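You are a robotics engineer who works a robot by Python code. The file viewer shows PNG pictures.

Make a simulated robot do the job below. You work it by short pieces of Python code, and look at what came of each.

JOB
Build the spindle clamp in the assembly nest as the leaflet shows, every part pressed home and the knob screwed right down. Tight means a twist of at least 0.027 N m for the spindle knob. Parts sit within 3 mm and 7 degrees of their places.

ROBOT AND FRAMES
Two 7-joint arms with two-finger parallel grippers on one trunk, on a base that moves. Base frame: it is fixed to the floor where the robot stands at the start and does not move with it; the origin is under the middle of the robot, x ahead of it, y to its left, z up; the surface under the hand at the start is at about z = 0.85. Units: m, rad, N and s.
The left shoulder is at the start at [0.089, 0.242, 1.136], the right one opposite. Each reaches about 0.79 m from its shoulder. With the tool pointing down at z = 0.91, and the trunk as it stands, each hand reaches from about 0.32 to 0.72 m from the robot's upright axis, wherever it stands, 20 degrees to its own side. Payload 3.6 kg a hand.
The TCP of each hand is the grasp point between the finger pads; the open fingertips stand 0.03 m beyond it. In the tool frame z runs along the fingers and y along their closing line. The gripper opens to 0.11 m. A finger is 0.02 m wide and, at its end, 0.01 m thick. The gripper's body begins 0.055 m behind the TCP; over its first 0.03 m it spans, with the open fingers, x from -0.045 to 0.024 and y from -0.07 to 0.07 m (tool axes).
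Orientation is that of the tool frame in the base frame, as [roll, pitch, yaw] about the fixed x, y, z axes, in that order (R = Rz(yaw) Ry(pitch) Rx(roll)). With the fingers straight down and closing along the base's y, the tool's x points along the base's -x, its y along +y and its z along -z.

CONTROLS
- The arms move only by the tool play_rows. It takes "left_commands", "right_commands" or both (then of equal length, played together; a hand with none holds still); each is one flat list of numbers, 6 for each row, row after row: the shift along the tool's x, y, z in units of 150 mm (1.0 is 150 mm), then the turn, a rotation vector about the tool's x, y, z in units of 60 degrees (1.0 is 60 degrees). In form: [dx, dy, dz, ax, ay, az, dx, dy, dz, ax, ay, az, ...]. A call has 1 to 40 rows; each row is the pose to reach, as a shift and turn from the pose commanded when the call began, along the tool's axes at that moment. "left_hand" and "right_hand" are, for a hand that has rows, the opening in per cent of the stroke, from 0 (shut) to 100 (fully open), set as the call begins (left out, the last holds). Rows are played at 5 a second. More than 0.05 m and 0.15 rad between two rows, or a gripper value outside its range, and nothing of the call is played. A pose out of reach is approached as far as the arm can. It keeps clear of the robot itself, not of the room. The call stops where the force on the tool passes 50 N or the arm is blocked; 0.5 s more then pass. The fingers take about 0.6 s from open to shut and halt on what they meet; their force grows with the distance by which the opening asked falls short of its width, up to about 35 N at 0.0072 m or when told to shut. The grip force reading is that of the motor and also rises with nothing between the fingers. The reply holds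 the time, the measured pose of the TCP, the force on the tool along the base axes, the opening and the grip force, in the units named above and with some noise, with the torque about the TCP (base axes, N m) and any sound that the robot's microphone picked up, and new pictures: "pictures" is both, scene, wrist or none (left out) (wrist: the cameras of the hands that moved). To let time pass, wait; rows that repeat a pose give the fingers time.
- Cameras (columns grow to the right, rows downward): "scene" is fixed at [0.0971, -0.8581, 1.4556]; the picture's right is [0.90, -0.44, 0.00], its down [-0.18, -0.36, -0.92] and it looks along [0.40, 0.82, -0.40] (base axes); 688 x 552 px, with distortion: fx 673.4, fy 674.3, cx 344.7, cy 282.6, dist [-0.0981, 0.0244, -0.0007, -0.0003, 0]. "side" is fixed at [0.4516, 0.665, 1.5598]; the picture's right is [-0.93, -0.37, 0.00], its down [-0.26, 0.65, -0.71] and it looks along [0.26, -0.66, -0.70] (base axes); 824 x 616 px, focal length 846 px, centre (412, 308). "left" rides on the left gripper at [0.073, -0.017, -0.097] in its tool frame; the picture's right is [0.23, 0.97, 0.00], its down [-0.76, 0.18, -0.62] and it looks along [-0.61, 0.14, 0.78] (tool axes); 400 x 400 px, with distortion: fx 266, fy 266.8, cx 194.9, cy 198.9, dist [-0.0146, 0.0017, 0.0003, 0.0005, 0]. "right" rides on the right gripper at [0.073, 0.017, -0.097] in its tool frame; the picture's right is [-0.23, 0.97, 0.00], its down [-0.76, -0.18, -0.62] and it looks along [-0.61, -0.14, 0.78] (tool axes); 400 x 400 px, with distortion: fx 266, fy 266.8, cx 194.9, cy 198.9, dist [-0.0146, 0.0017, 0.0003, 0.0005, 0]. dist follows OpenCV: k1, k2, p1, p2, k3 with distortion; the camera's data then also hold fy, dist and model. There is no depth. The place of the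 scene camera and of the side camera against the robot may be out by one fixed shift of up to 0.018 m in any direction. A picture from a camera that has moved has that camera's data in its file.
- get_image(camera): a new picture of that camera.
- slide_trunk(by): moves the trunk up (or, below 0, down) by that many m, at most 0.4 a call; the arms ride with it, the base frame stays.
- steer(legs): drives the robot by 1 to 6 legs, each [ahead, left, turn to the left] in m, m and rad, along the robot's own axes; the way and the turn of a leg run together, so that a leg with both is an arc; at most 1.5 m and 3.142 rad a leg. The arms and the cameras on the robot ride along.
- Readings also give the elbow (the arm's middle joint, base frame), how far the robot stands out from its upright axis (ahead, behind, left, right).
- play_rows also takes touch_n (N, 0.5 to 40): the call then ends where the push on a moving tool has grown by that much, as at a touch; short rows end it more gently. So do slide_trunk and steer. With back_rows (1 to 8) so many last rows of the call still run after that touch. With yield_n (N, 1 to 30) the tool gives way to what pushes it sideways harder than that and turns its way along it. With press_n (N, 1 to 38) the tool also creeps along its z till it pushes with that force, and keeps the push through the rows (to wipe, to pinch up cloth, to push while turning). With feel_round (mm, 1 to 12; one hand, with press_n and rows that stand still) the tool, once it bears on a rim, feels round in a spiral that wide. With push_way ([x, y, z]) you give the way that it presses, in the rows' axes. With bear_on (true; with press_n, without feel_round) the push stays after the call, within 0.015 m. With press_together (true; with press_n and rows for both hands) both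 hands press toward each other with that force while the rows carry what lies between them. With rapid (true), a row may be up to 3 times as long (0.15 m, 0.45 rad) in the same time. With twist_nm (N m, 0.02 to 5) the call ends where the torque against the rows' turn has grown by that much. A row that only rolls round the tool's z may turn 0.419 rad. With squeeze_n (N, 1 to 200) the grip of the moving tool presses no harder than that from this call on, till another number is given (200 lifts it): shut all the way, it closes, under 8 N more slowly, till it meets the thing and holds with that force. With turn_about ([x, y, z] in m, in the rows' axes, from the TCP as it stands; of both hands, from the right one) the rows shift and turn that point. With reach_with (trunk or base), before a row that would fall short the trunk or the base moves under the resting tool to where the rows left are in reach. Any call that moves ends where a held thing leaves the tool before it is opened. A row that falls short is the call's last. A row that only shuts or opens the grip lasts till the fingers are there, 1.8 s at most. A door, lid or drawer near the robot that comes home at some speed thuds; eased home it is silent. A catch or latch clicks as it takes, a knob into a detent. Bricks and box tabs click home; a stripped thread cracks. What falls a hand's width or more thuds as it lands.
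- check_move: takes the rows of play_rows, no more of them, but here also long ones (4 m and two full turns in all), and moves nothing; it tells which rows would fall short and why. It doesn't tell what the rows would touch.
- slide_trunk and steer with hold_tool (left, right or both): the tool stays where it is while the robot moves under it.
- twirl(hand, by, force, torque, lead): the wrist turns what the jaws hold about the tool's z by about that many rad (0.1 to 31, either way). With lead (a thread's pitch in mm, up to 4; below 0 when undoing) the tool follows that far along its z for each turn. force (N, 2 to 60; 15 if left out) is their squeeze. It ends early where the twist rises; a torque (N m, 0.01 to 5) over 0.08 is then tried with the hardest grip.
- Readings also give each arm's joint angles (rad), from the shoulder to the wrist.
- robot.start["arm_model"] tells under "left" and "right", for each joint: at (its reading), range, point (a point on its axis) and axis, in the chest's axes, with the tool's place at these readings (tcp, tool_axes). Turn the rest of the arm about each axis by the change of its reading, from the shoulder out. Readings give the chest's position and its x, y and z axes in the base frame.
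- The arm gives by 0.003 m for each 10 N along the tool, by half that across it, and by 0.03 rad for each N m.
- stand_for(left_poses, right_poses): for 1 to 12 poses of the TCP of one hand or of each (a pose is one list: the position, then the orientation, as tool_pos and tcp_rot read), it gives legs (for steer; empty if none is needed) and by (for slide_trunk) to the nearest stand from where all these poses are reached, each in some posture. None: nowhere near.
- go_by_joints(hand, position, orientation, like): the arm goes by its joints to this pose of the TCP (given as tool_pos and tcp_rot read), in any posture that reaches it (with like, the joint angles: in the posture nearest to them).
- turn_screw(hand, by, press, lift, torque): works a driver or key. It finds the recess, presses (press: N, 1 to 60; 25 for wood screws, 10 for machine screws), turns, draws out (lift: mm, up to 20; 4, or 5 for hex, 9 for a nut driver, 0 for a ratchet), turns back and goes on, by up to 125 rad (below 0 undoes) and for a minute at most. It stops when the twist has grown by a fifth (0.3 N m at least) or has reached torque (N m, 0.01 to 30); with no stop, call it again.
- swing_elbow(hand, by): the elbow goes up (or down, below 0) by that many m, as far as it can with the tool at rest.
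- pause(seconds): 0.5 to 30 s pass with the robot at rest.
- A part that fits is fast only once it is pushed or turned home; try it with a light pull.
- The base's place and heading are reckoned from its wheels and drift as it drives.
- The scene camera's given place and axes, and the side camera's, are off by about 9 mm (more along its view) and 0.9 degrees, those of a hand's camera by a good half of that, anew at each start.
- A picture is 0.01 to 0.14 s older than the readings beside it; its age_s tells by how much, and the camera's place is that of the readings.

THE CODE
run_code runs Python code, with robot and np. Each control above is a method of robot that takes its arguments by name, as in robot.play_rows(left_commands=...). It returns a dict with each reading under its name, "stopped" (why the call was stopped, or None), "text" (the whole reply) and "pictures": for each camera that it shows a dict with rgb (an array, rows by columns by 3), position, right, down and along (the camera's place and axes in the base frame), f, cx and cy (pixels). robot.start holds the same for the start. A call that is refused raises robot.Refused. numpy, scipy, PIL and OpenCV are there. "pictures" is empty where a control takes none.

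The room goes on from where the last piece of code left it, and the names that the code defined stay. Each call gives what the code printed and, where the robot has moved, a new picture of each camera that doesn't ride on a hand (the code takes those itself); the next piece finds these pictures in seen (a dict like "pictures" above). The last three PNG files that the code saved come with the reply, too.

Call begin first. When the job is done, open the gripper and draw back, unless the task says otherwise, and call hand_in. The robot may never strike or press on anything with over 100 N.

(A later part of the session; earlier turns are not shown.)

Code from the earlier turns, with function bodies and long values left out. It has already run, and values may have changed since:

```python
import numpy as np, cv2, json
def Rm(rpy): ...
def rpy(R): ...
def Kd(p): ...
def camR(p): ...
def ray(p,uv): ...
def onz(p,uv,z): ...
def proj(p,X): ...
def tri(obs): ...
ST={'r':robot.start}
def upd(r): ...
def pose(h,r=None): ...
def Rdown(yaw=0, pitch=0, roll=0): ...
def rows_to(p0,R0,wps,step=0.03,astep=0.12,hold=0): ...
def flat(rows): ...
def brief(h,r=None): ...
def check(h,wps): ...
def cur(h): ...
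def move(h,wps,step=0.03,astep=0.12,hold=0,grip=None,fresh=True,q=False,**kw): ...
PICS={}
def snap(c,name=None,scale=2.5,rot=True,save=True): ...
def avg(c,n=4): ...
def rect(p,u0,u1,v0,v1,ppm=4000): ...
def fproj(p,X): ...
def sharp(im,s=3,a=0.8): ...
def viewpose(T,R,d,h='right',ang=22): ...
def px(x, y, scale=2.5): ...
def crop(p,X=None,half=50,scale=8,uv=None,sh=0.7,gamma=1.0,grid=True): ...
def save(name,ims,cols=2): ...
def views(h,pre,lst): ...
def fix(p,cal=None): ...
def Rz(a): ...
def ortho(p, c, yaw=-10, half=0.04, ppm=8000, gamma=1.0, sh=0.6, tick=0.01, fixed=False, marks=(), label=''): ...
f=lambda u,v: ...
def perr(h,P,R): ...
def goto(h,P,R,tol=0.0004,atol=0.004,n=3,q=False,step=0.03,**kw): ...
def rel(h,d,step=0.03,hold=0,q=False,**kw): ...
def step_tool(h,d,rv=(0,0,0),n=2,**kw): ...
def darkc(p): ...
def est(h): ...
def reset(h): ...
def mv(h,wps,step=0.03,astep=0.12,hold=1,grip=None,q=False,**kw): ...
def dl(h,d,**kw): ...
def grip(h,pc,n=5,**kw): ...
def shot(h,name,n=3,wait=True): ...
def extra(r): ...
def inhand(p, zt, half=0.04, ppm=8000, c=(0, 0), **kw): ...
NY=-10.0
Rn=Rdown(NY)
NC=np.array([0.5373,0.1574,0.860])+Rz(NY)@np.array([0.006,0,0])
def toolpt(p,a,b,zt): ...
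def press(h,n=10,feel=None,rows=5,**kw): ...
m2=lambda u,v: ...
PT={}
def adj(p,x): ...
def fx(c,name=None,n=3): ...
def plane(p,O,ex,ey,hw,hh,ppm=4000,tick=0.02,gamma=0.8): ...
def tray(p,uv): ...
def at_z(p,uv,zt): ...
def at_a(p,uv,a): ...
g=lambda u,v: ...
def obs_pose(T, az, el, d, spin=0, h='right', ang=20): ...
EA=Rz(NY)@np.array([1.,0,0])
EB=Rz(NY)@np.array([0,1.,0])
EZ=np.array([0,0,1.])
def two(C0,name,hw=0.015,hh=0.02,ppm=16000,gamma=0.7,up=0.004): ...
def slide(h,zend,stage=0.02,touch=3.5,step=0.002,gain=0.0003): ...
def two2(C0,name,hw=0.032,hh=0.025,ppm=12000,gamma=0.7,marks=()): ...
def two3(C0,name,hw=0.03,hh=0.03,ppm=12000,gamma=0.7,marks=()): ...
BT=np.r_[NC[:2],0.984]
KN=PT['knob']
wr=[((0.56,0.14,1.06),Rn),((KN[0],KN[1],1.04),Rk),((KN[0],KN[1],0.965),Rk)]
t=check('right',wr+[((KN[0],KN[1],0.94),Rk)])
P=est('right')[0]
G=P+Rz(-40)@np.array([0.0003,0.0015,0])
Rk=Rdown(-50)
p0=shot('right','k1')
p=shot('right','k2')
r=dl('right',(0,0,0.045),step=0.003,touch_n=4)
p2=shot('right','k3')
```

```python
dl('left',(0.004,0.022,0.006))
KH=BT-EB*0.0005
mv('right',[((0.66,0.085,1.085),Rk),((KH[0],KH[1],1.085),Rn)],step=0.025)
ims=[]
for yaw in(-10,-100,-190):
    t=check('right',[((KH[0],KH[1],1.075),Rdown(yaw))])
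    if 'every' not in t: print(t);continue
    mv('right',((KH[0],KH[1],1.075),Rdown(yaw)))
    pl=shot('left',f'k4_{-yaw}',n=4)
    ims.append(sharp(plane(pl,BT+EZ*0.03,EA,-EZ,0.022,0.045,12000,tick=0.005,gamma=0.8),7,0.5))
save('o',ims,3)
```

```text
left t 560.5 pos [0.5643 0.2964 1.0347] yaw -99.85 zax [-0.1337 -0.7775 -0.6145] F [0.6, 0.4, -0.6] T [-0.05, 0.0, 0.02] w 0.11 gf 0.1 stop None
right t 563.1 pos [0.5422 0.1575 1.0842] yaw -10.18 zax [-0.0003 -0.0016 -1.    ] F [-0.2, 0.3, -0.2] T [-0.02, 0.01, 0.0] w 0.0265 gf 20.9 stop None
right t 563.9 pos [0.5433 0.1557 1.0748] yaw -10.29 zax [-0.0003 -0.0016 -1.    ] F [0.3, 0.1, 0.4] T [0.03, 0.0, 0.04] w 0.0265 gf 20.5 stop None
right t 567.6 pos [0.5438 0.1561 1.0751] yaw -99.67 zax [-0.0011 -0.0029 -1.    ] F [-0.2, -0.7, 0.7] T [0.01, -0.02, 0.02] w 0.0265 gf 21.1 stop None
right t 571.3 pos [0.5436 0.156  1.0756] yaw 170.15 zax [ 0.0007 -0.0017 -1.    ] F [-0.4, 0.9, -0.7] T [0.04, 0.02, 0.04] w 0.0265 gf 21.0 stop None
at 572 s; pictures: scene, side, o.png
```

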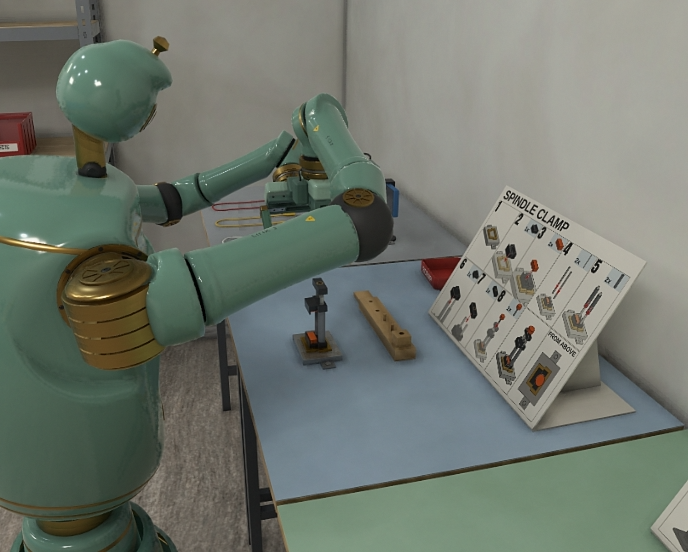

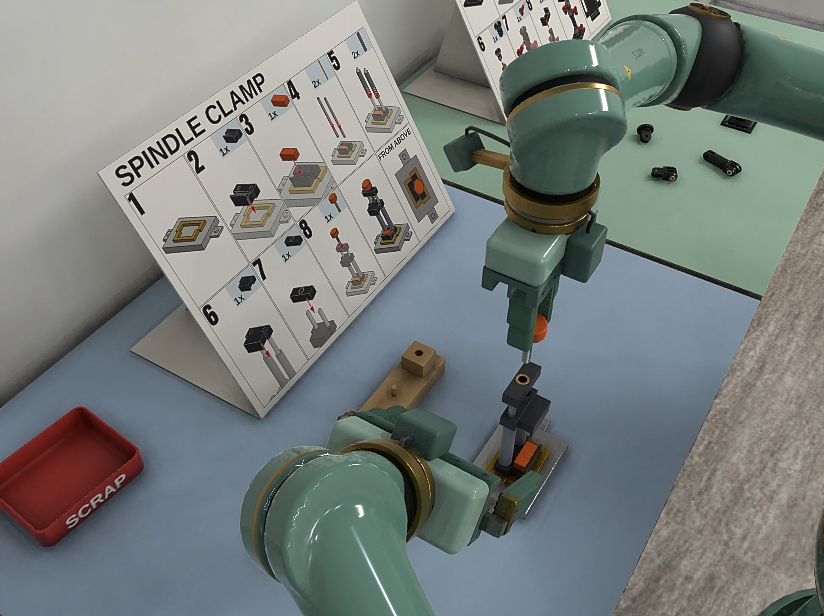

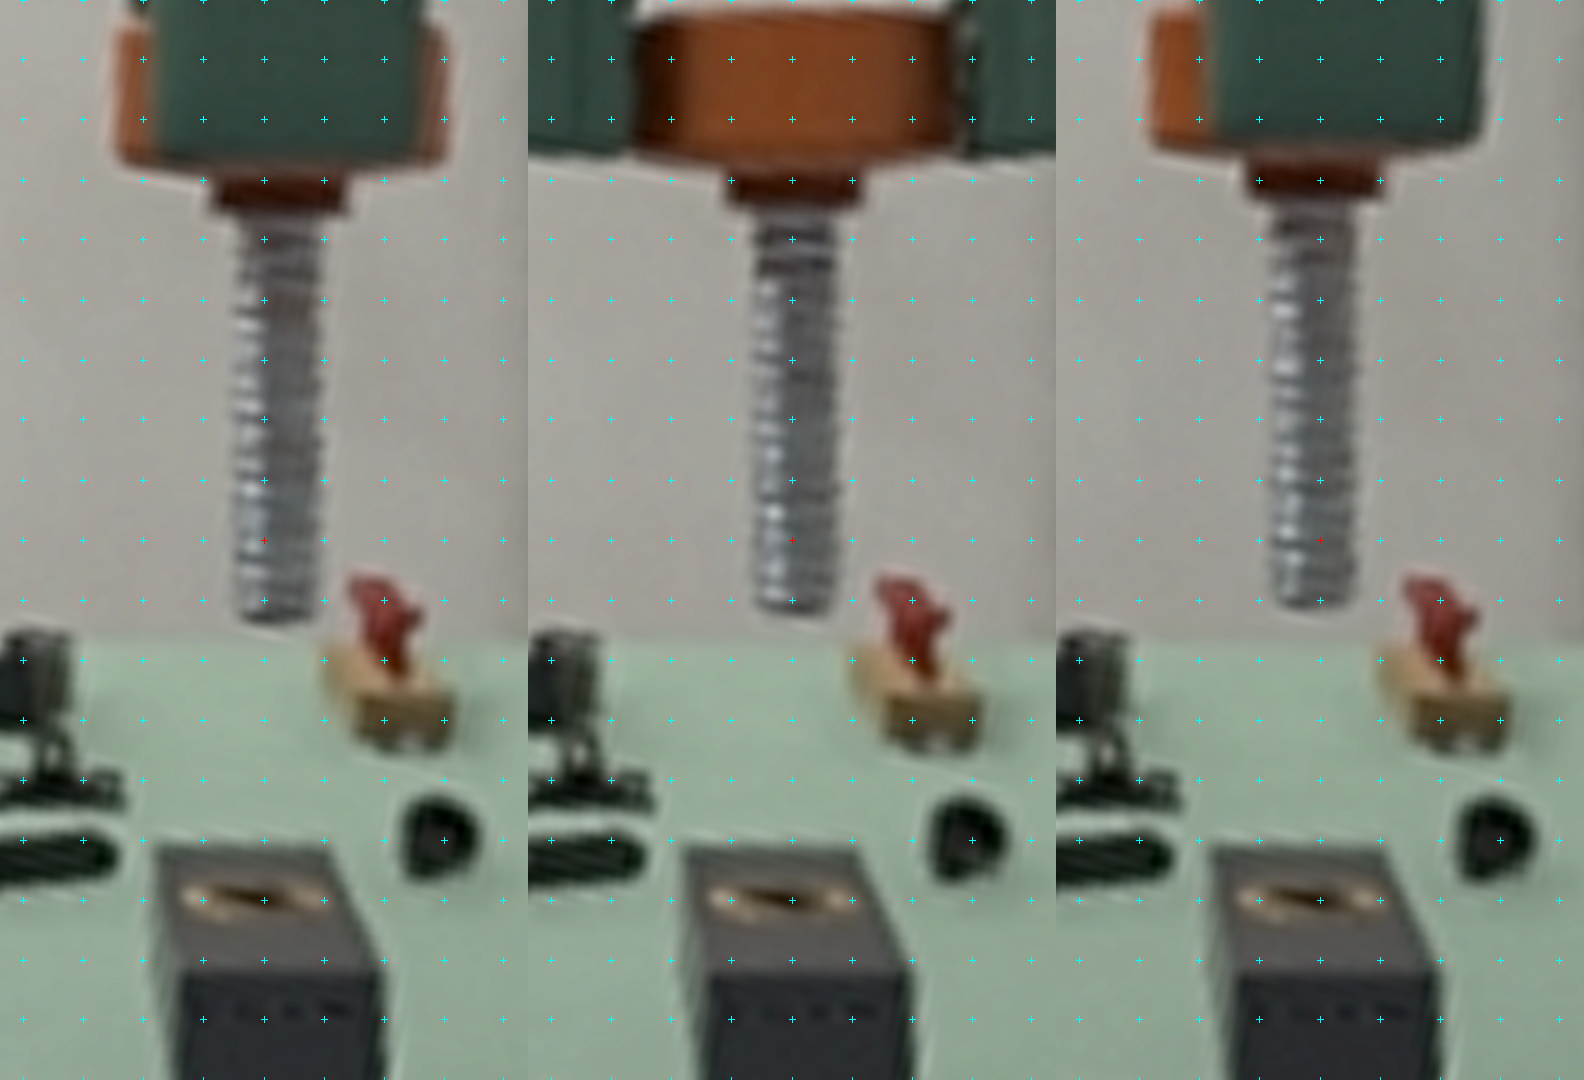

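```python
mv('right',((KH[0],KH[1],1.075),Rn))
dl('right',-EA*0.0016-EZ*0.019,step=0.004,touch_n=3)
def two4(C0,name,hw=0.02,hh=0.025,ppm=13000,gamma=0.7,up=0.008):
    pr=shot('right',name+'r');pl=shot('left',name+'l',wait=False)
    save('o',np.hstack([ortho(pr,C0,yaw=NY,half=hh,ppm=ppm,gamma=gamma,tick=0.005),plane(pr,C0+EZ*up,-EB,-EZ,hw,hh,ppm,tick=0.005,gamma=gamma),sharp(plane(pl,C0+EZ*up,EA,-EZ,hw,hh,ppm,tick=0.005,gamma=gamma),9,0.3)]));return pr,pl
pr,pl=two4(BT,'k5',hw=0.017)
```

```text
right t 576.7 pos [0.5455 0.1546 1.0756] yaw 21.46 zax [-0.0032  0.0026 -1.    ] F [-1.2, 0.1, 0.0] T [0.01, 0.02, 0.0] w 0.0265 gf 21.1 stop None
right t 577.7 pos [0.5456 0.1541 1.0668] yaw 21.64 zax [-0.0068 -0.0044 -1.    ] F [-0.9, 0.9, 1.0] T [0.04, -0.01, 0.01] w 0.0265 gf 20.5 stop None
at 578 s; pictures: scene, side, o.png
```

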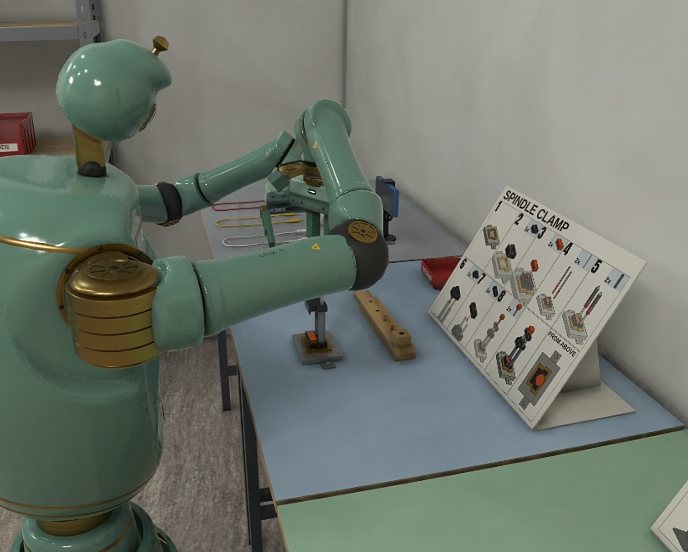

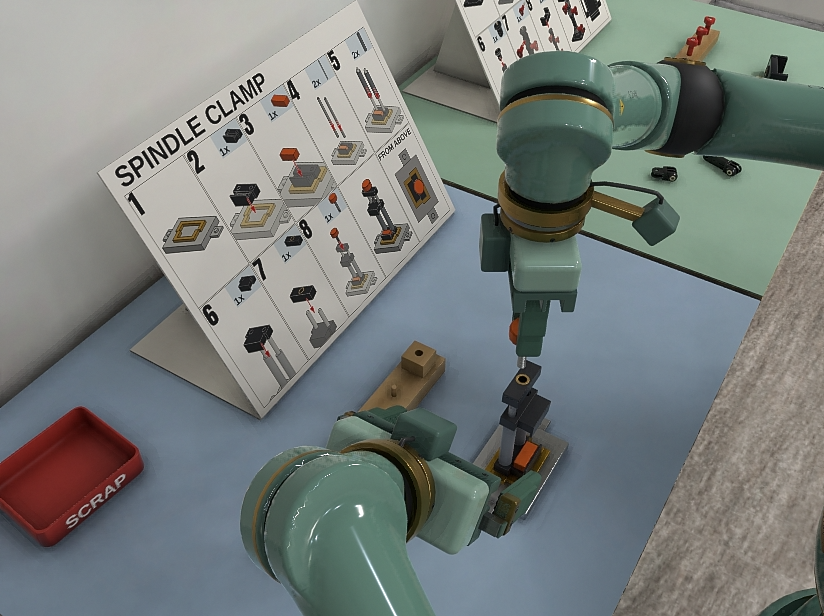

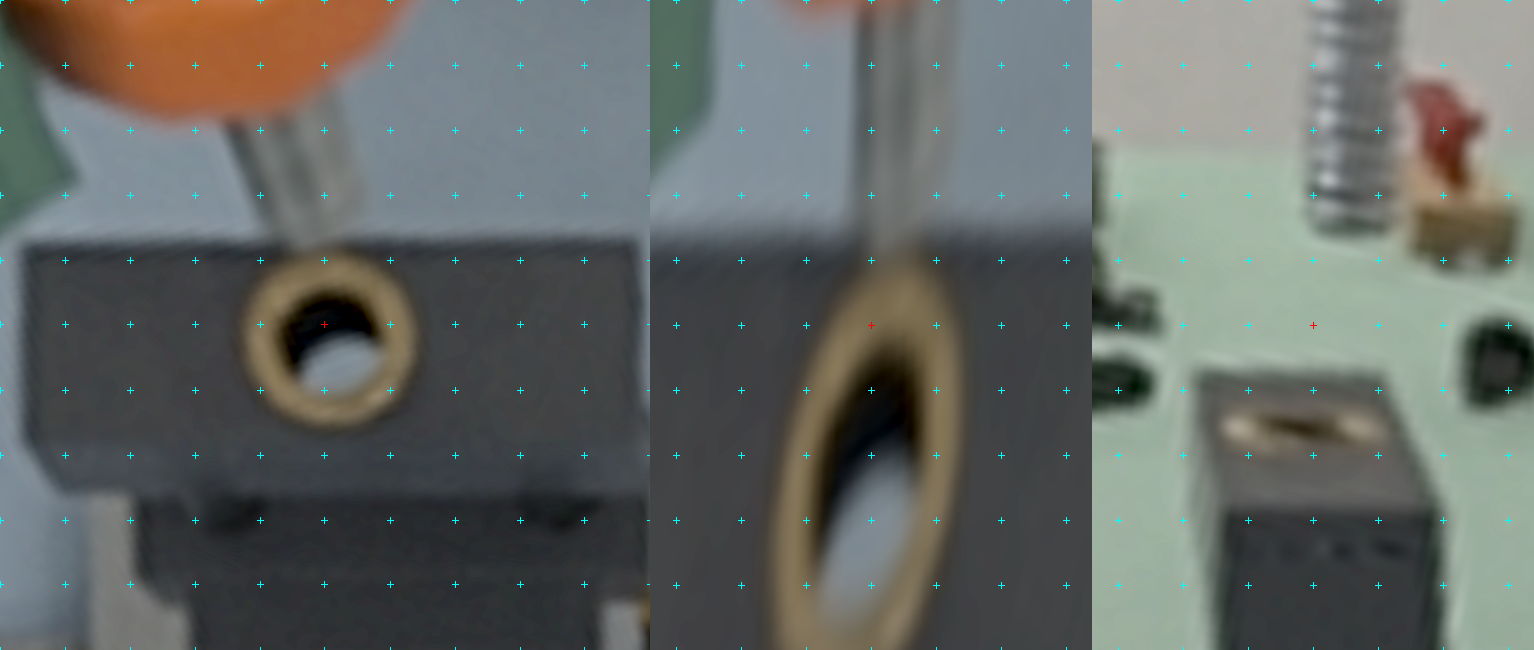

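```python
print(ST['r']['text'])
reset('right')
r=dl('right',EZ*0.01);extra(r)
for yaw in (-290,-240):
    reset('right')
    r=mv('right',((KH[0],KH[1],1.08),Rdown(yaw)));extra(r)
    print(r['right_joint angles'],r['right_elbow'])
```

```text
clock: 578.2
left_tool_pos: [0.5648, 0.2976, 1.0358]
left_tcp_rot: [3.138, 0.909, 1.396]
left_wrist_force: [0.2, 0.0, 0.2]
left_mean force: [-0.07, -0.03, -0.13]
left_torque: [-0.02, 0.01, -0.01]
left_grip_width: 0.11
left_gripper_force: 0.0
left_joint angles: [1.197, 0.888, -0.682, 1.735, 2.646, -1.862, -0.361]
left_elbow: [0.357, 0.5742, 1.0366]
right_tool_pos: [0.5456, 0.1544, 1.067]
right_tcp_rot: [-3.14, -0.008, -2.764]
right_wrist_force: [0.0, -0.6, 0.6]
right_mean force: [-0.1, 0.3, 0.12]
right_torque: [-0.01, 0.0, 0.03]
right_grip_width: 0.0265
right_gripper_force: 20.7
right_joint angles: [1.745, -0.047, -1.117, 1.408, -2.838, 2.721, 3.028]
right_elbow: [0.4831, -0.0989, 1.1355]
trunk travel left (down, up): [-0.25, 0.514]
robot x, y, heading: [0.0787, 0.1021, 0.008]
stands out: [0.567, 0.328, 0.551, 0.302]
chest position: [0.1507, 0.1004, 1.1341]
chest axes: [[0.9801, 0.0024, -0.1987], [-0.0025, 1.0, -0.0002], [0.1987, 0.0007, 0.9801]]
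right t 579.1 pos [0.5456 0.1534 1.0763] yaw 21.64 zax [-0.0068 -0.0044 -1.    ] F [-0.4, -0.9, -0.2] T [-0.01, 0.02, -0.05] w 0.0265 gf 21.0 stop None
["right joints allow a turn about the tool's z of: [0.0, -6.283]"]
right t 581.0 pos [0.5423 0.1552 1.0803] yaw 70.16 zax [-0.0031 -0.001  -1.    ] F [0.5, -0.3, -0.9] T [-0.01, 0.0, 0.01] w 0.0265 gf 20.2 stop None
["right joints allow a turn about the tool's z of: [0.698, -5.585]"]
[1.899, -0.003, -1.285, 1.401, -2.388, 2.395, 2.45] [0.4776, -0.1132, 1.1819]
right t 583.3 pos [0.5446 0.1575 1.0791] yaw 119.90 zax [-0.0004 -0.0025 -1.    ] F [0.4, 0.1, -0.7] T [0.01, -0.01, 0.0] w 0.0265 gf 20.3 stop None
["right joints allow a turn about the tool's z of: [1.571, -4.712]"]
[1.977, 0.01, -1.391, 1.395, -2.192, 2.238, 1.672] [0.4757, -0.1138, 1.2018]
at 583 s; pictures: scene, side
```

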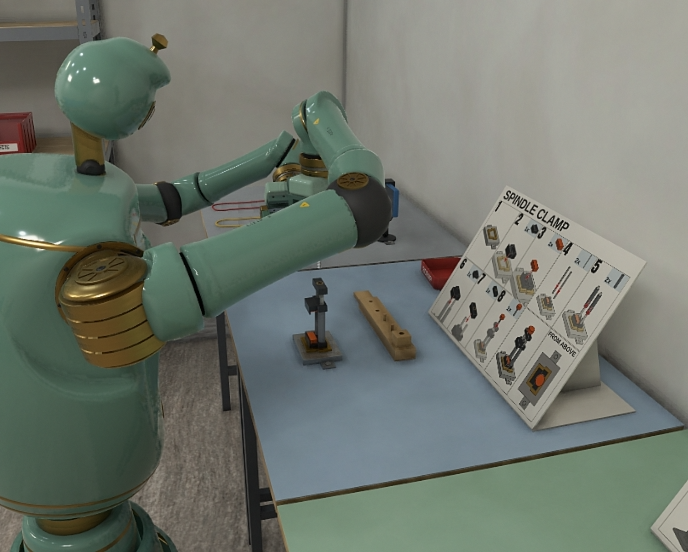

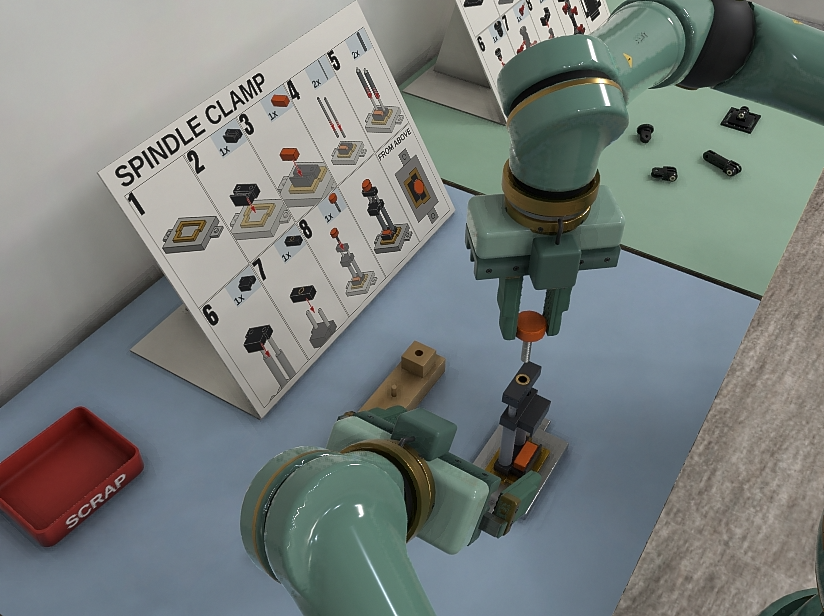

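```python
for yaw in (-160,-85,-10):
    r=mv('right',((KH[0],KH[1],1.08),Rdown(yaw)));extra(r)
print(r['right_joint angles'],r['right_elbow'])
K2=KH-EA*0.0016
mv('right',((K2[0],K2[1],1.057),Rn),step=0.004,touch_n=3)
pr,pl=two4(BT,'k6',hw=0.017)
```

```text
right t 586.4 pos [0.5417 0.1567 1.0798] yaw -159.89 zax [ 0.0048  0.0013 -1.    ] F [0.8, -1.0, -0.5] T [0.0, -0.05, 0.01] w 0.0265 gf 21.2 stop None
["right joints allow a turn about the tool's z of: [2.967, -3.316]"]
right t 589.0 pos [0.5435 0.157  1.0806] yaw -85.06 zax [-0.0029  0.0038 -1.    ] F [0.2, 0.0, 0.3] T [0.04, 0.01, -0.03] w 0.0265 gf 20.9 stop None
["right joints allow a turn about the tool's z of: [4.363, -2.094]"]
right t 591.6 pos [0.5437 0.1572 1.0807] yaw -9.83 zax [-0.0029  0.0009 -1.    ] F [0.3, -0.1, 0.0] T [0.01, -0.02, 0.01] w 0.0265 gf 21.2 stop None
["right joints allow a turn about the tool's z of: [5.585, -0.698]"]
[2.208, 0.021, -1.679, 1.396, -1.73, 1.894, -2.225] [0.4535, -0.1175, 1.2602]
right t 593.3 pos [0.5425 0.1577 1.0567] yaw -9.89 zax [-0.0029  0.0009 -1.    ] F [0.5, 0.6, -0.3] T [0.01, -0.02, 0.01] w 0.0265 gf 20.9 stop None
at 594 s; pictures: scene, side, o.png
```

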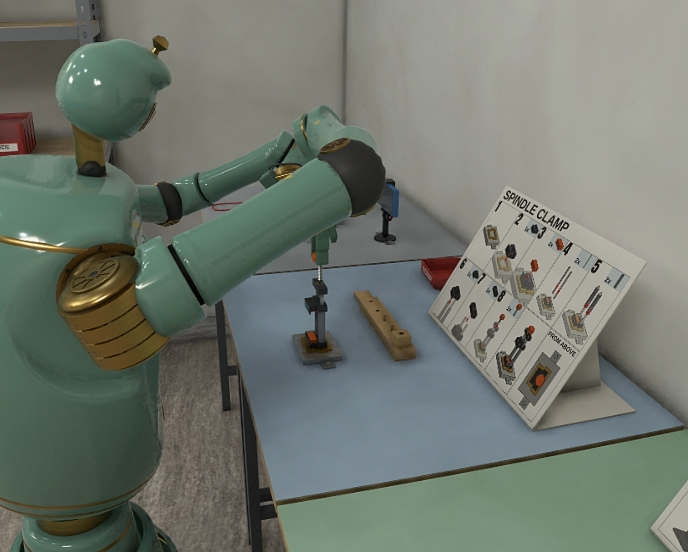

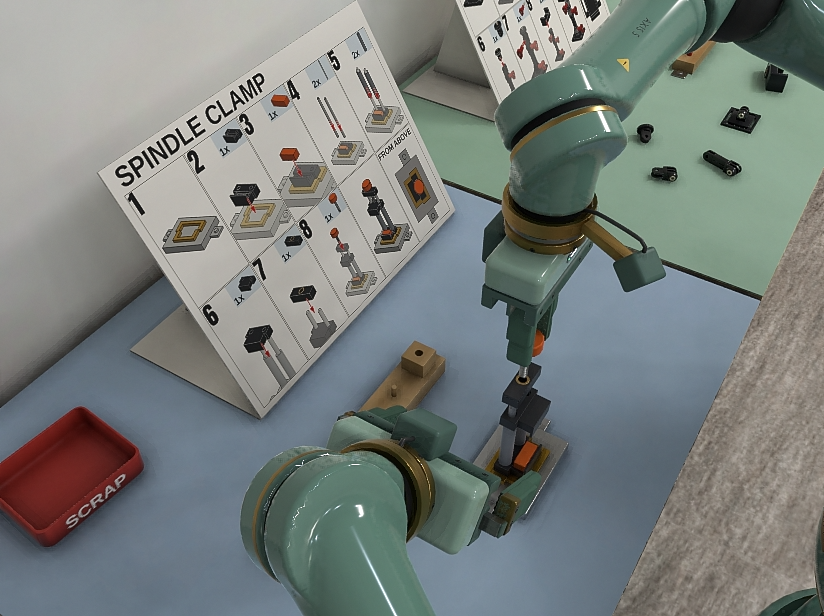

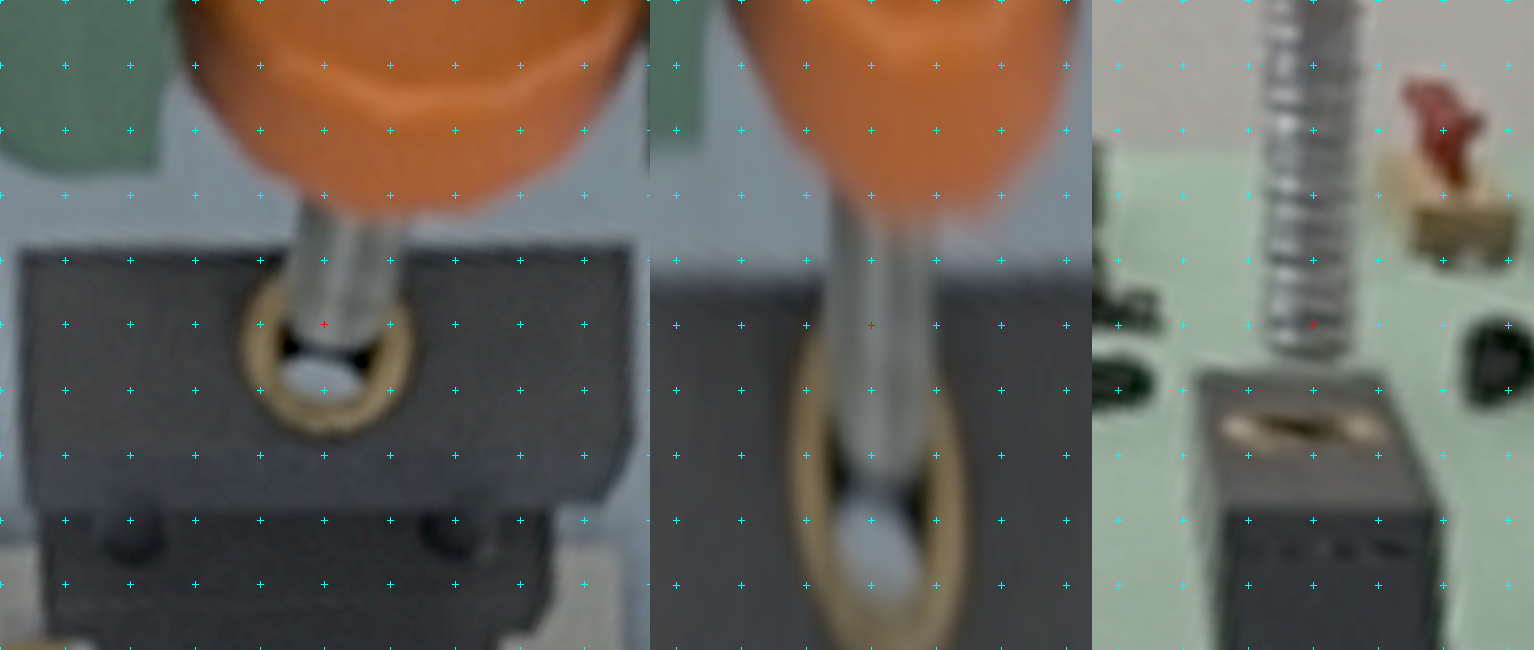

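```python
dl('right',-EA*0.0005+EB*0.0002-EZ*0.001)
r=dl('right',-EZ*0.036,step=0.001,touch_n=3);extra(r)
pr,pl=two4(BT,'k7',hw=0.02,hh=0.04,ppm=9000,up=0.002);print(ST['r']['right_mean force'])
```

```text
right t 594.2 pos [0.5415 0.1583 1.0567] yaw -9.89 zax [-0.0029  0.0009 -1.    ] F [-0.6, -0.2, 0.3] T [0.03, 0.0, -0.03] w 0.0265 gf 20.7 stop None
right t 598.0 pos [0.5417 0.1565 1.0395] yaw -10.06 zax [ 0.0032  0.001  -1.    ] F [1.3, -1.9, -1.5] T [-0.17, -0.05, 0.01] w 0.0265 gf 20.8 stop stopped in row 16 (right hand): the force on the tool changed by as much as was asked; the commanded pose now lies on the row's line, as far along as the tool got
["right joints allow a turn about the tool's z of: [5.585, -0.873]", "stopped in row 16 (right hand): the force on the tool changed by as much as was asked; the commanded pose now lies on the row's line, as far along as the tool got"]
[1.12, -1.71, -1.09]
at 598 s; pictures: scene, side, o.png
```

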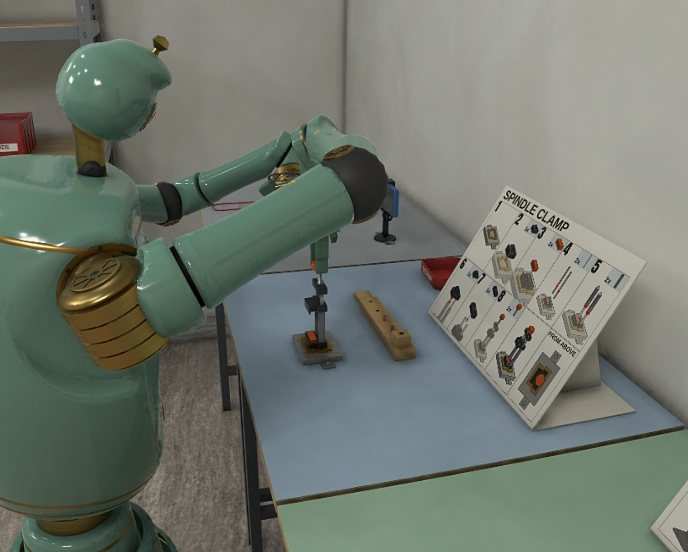

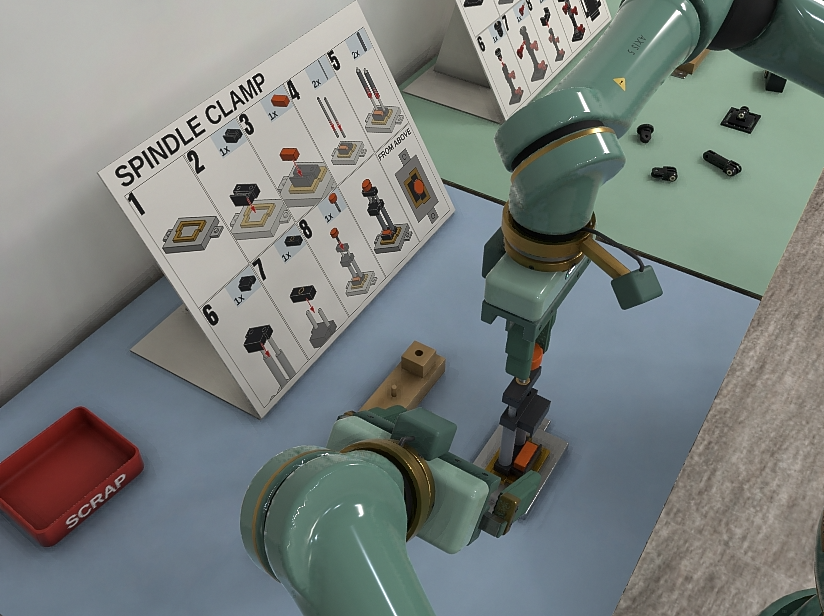

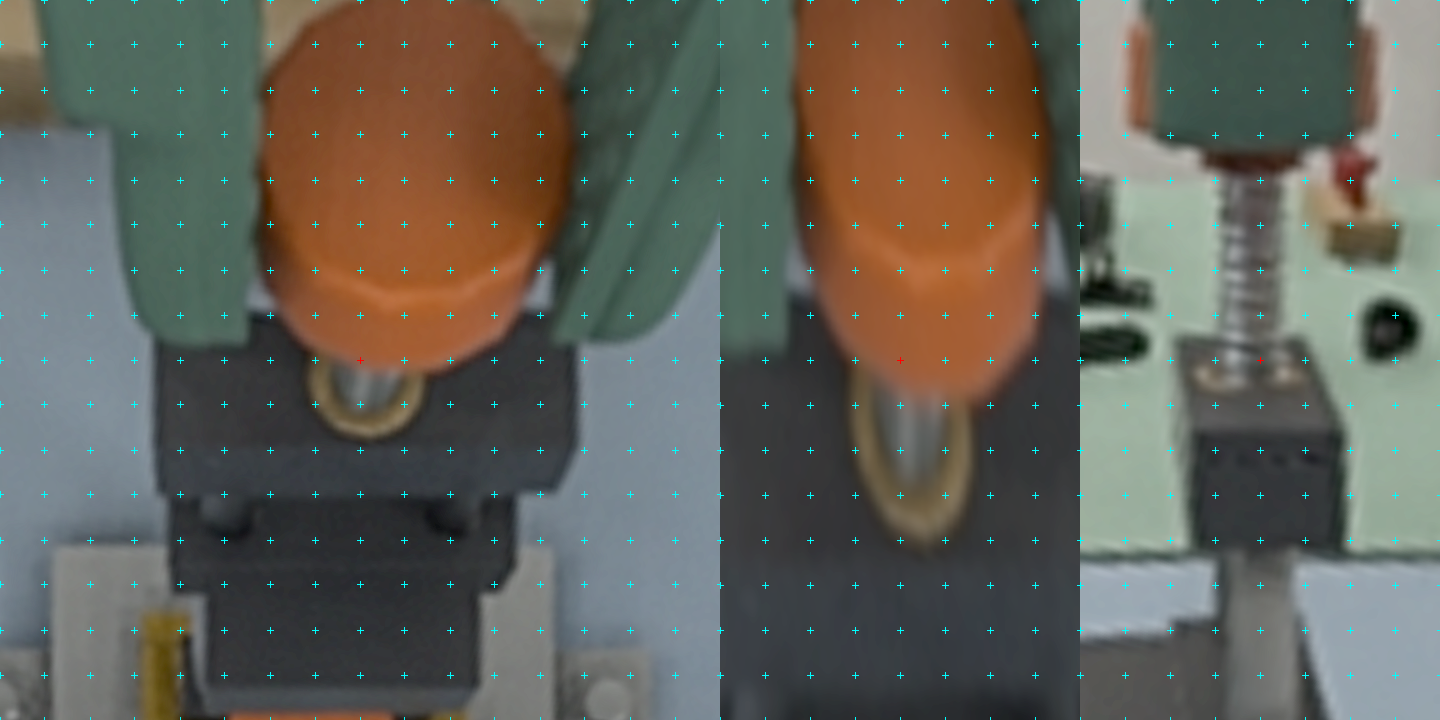

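```python
dl('right',(0.0003,-0.0005,-0.0015))
upd(robot.pause(seconds=0.5));print(ST['r']['right_mean force'],ST['r']['right_torque'])
def hubview(name,n=4,show=True):
    pl=shot('left',name,n=n)
    im=sharp(plane(pl,BT+EZ*0.0,EA,-EZ,0.02,0.045,10000,tick=0.005,gamma=0.7),7,0.4);return im
ims=[hubview('k8')]
def turn(h,deg,dz=0.0,stepdeg=6,about=(-0.0008,0,0.05),**kw):
    n=int(np.ceil(abs(deg)/stepdeg));rows=[[0,0,dz*(i+1)/n/0.15,0,0,deg*(i+1)/n/60] for i in range(n)]
    r=upd(robot.play_rows(**{h+'_commands':flat(rows)},turn_about=list(about),**kw));reset(h);brief(h);extra(r);return r
r=turn('right',90,press_n=3,twist_nm=0.08)
ims.append(hubview('k9'));print(ST['r']['right_mean force'],ST['r']['right_torque'])
save('o',ims,4)
```

```text
right t 599.0 pos [0.5416 0.1565 1.0395] yaw -10.06 zax [ 0.0032  0.001  -1.    ] F [1.4, -1.2, 3.9] T [-0.15, 0.02, -0.02] w 0.0265 gf 20.6 stop None
[1.44, -2.27, 3.4] [-0.22, -0.03, 0.01]
right t 603.4 pos [0.5426 0.1581 1.0407] yaw -100.07 zax [ 0.0039  0.0013 -1.    ] F [3.2, -0.4, 1.5] T [-0.01, 0.02, 0.01] w 0.0265 gf 20.8 stop None
["right joints allow a turn about the tool's z of: [4.014, -2.443]"]
[2.5, 0.35, 1.74] [0.04, 0.02, -0.01]
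at 604 s; pictures: scene, side, o.png
```

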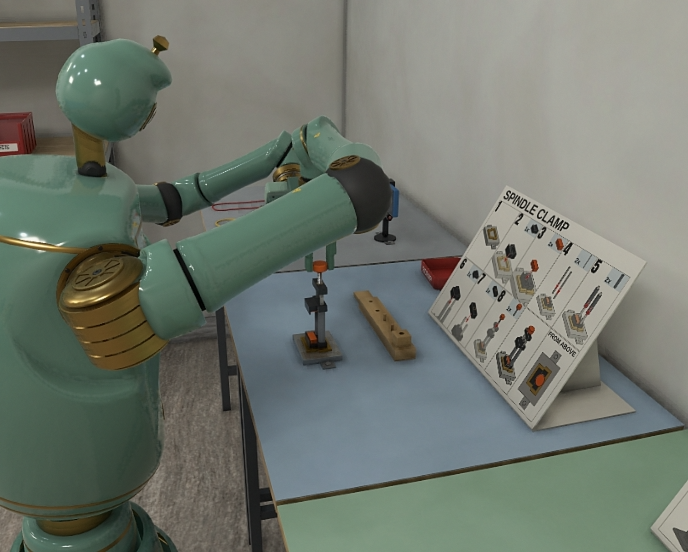

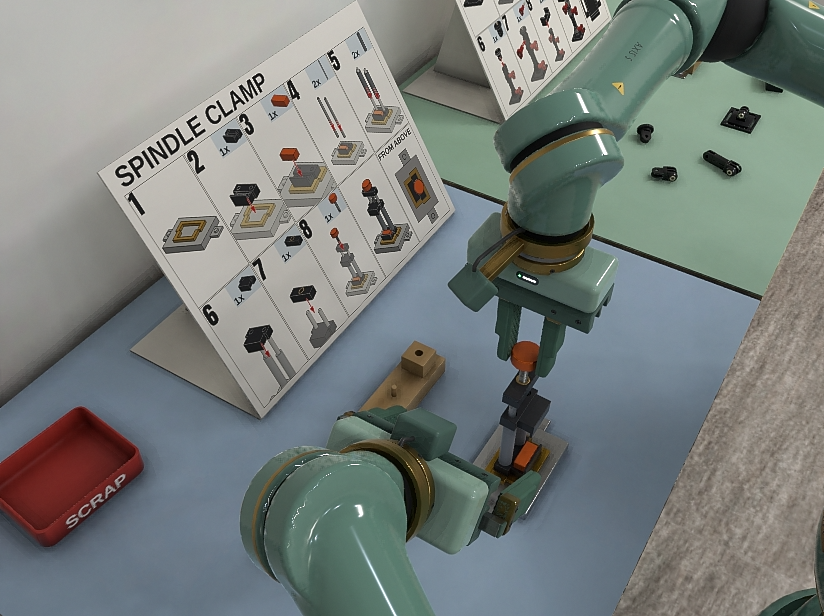

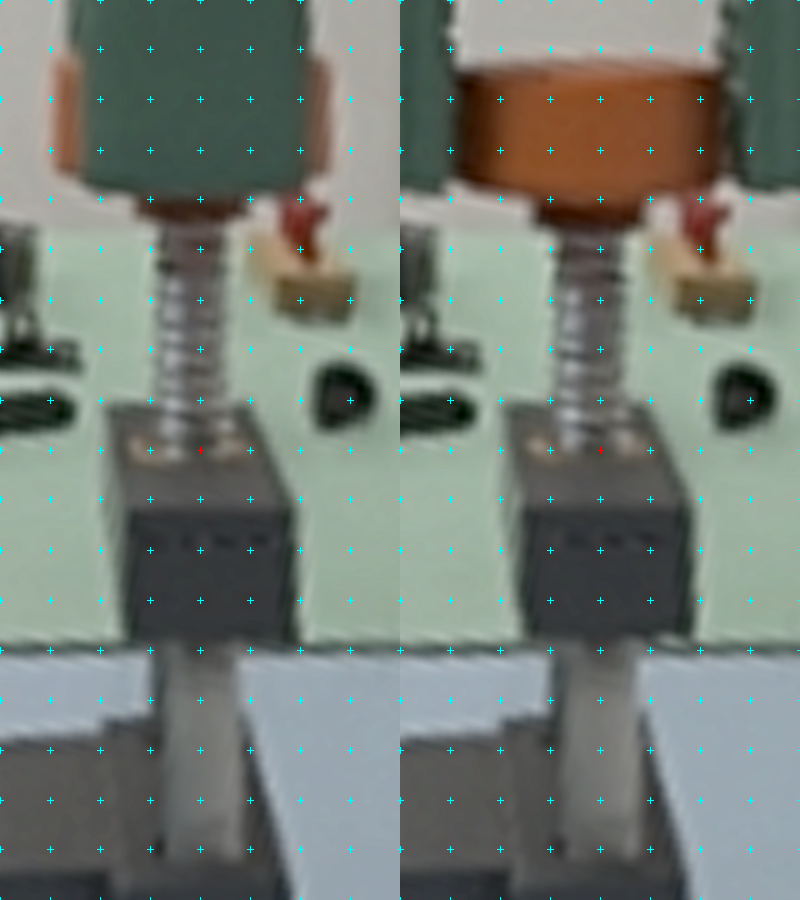

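```python
r=robot.pause(seconds=1.0); upd(r)
print(r['text'])
im=hubview('hv0')
save('hv0',[im],1)
```

```text
clock: 604.9
left_tool_pos: [0.5641, 0.2963, 1.0365]
left_tcp_rot: [3.138, 0.909, 1.396]
left_wrist_force: [0.8, 0.0, 0.2]
left_mean force: [-0.34, 0.19, -0.11]
left_torque: [-0.02, -0.03, 0.02]
left_grip_width: 0.11
left_gripper_force: 0.1
left_joint angles: [1.196, 0.888, -0.682, 1.733, 2.646, -1.862, -0.363]
left_elbow: [0.3552, 0.5736, 1.0351]
right_tool_pos: [0.5426, 0.1581, 1.0407]
right_tcp_rot: [3.136, -0.004, 1.395]
right_wrist_force: [2.2, 0.2, 2.0]
right_mean force: [2.95, 0.39, 2.11]
right_torque: [-0.01, 0.0, 0.0]
right_grip_width: 0.0265
right_gripper_force: 20.7
right_joint angles: [2.087, 0.037, -1.641, 1.463, -1.854, 1.878, -0.581]
right_elbow: [0.472, -0.125, 1.2273]
trunk travel left (down, up): [-0.248, 0.515]
robot x, y, heading: [0.0787, 0.1021, 0.008]
stands out: [0.567, 0.328, 0.551, 0.3]
chest position: [0.151, 0.1005, 1.1346]
chest axes: [[0.9801, 0.0024, -0.1984], [-0.0025, 1.0, -0.0002], [0.1984, 0.0007, 0.9801]]
at 605 s; pictures: scene, side, hv0.png
```

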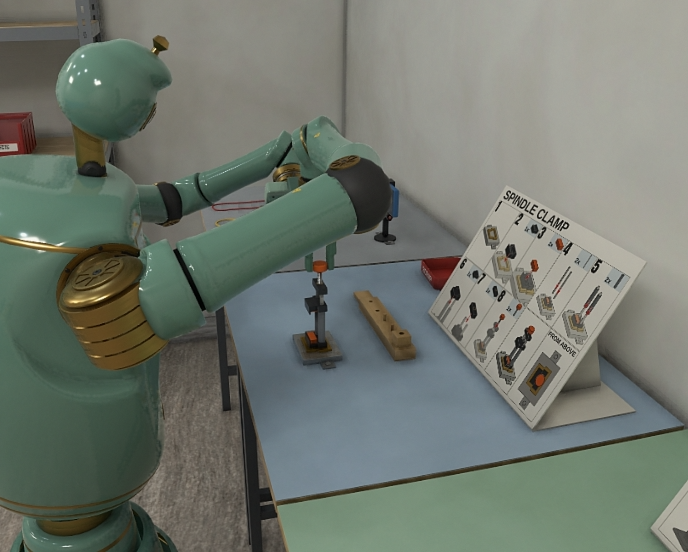

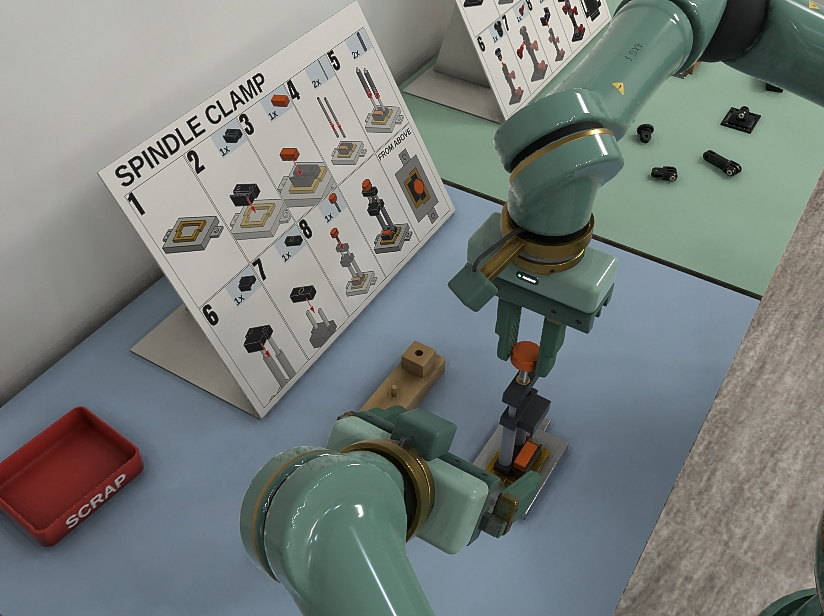

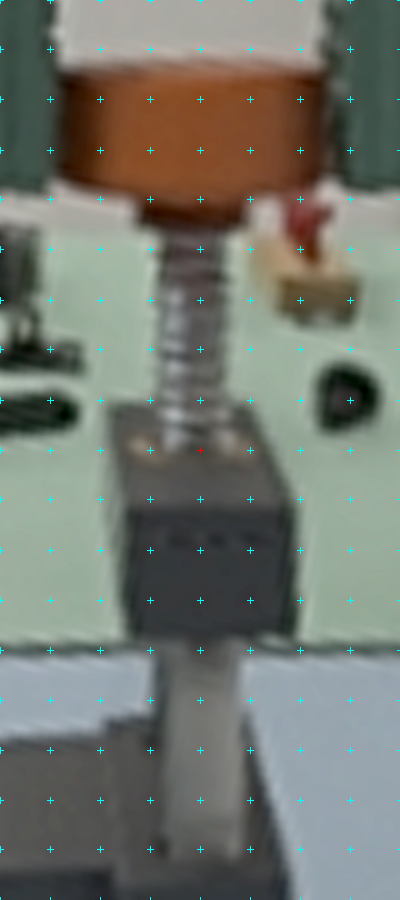

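```python
dl('right',(0.0004,0.0,0),hold=3)
r=robot.pause(seconds=1.0); upd(r); print(r['right_mean force'] if 'right_mean force' in r else [k for k in r.keys()])
a=hubview('hv0')
r=turn('right',180,dz=0.0008,press_n=3,twist_nm=0.12)
r=robot.pause(seconds=1.0); upd(r); print(r['right_mean force'],r['right_tool_pos'],r['right_joint angles'])
b=hubview('hv1')
save('hv',[a,b],2)
```

```text
right t 606.3 pos [0.5426 0.1581 1.0407] yaw -100.07 zax [ 0.0062  0.003  -1.    ] F [3.0, -0.1, 2.2] T [-0.01, -0.02, 0.05] w 0.0265 gf 20.6 stop None
[2.84, 0.5, 1.74]
right t 614.2 pos [0.5424 0.1555 1.0374] yaw 80.08 zax [ 0.0026 -0.0004 -1.    ] F [0.7, -2.6, 2.1] T [-0.02, -0.05, 0.0] w 0.0265 gf 21.1 stop None
["right joints allow a turn about the tool's z of: [0.873, -5.585]"]
[0.85, -1.89, 1.74] [0.5424, 0.1555, 1.0374] [1.913, 0.035, -1.435, 1.468, -2.187, 2.14, 2.454]
at 616 s; pictures: scene, side, hv.png
```

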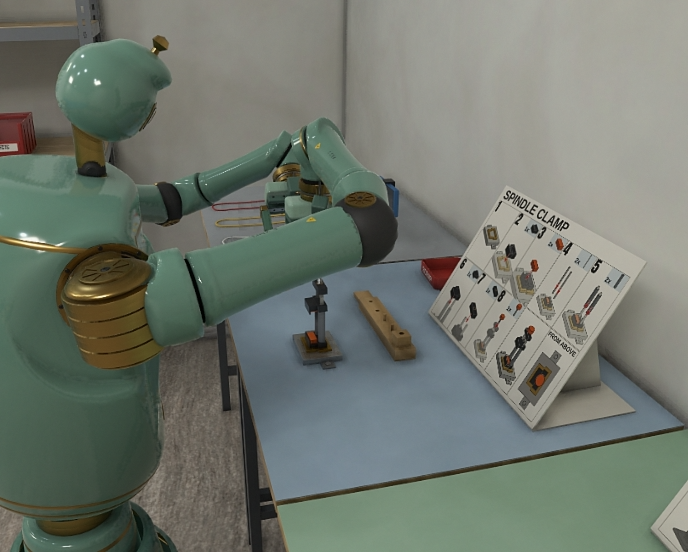

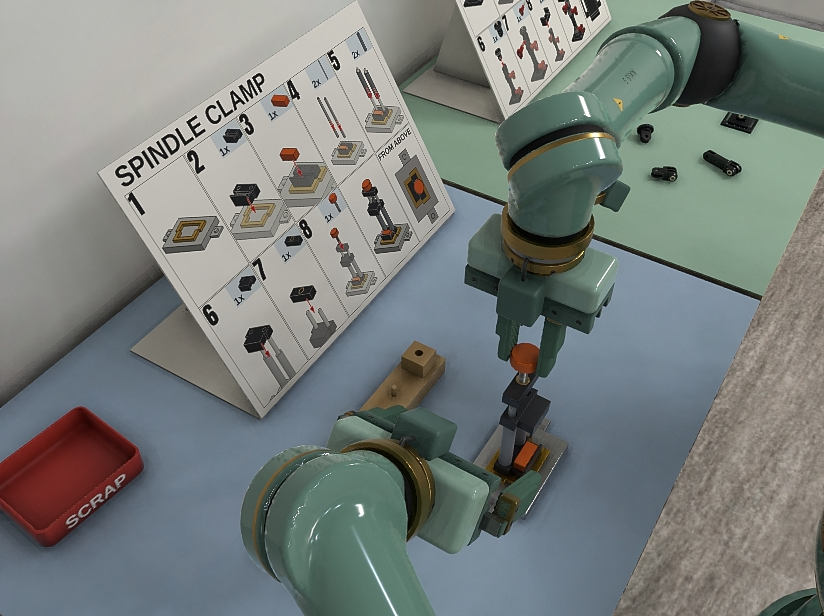

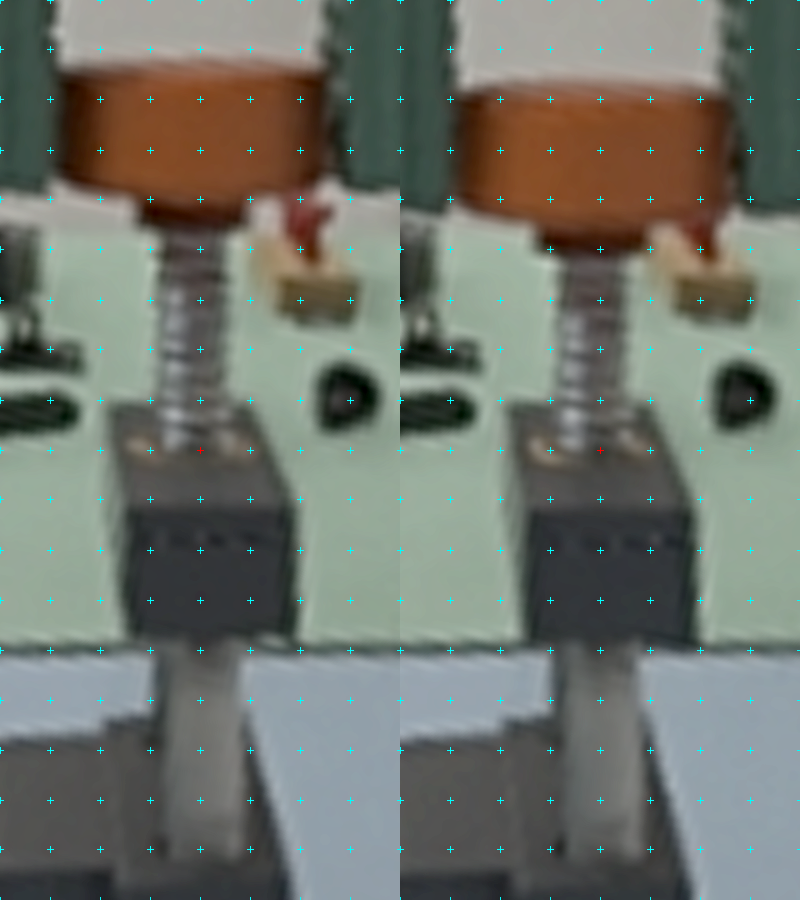

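```python
grip('right',37,n=5); extra(ST['r'])
reset('right')
AX=np.array([0.5428,0.1566])
def back(z,yaw_from=-280,yaw_to=10):
    ys=np.linspace(yaw_from,yaw_to,5)[1:]
    wps=[(np.array([AX[0],AX[1],z]),Rdown(y)) for y in ys]
    return mv('right',wps,astep=0.145,hold=2)
r=back(1.0395); extra(r)
r=robot.pause(seconds=0.6); upd(r); print(r['right_mean force'],r['right_tool_pos'],r['right_joint angles'])
a=hubview('hv0')
pr=shot('right','rr')
save('hv',[a],1)
```

```text
right t 616.8 pos [0.5425 0.1565 1.0377] yaw 80.36 zax [ 0.0044 -0.0018 -1.    ] F [0.1, 0.0, -0.9] T [-0.03, -0.01, -0.03] w 0.0414 gf 0.0 stop None
["right joints allow a turn about the tool's z of: [0.873, -5.585]"]
right t 624.5 pos [0.5422 0.1573 1.0386] yaw 10.00 zax [-0.005  -0.0003 -1.    ] F [-0.1, 1.3, -0.3] T [0.0, 0.03, 0.01] w 0.0414 gf 0.0 stop None
["right joints allow a turn about the tool's z of: [5.934, -0.524]"]
[0.25, -0.3, -0.23] [0.5421, 0.1574, 1.0385] [2.166, 0.028, -1.744, 1.457, -1.702, 1.768, -2.487]
at 626 s; pictures: scene, side, hv.png
```

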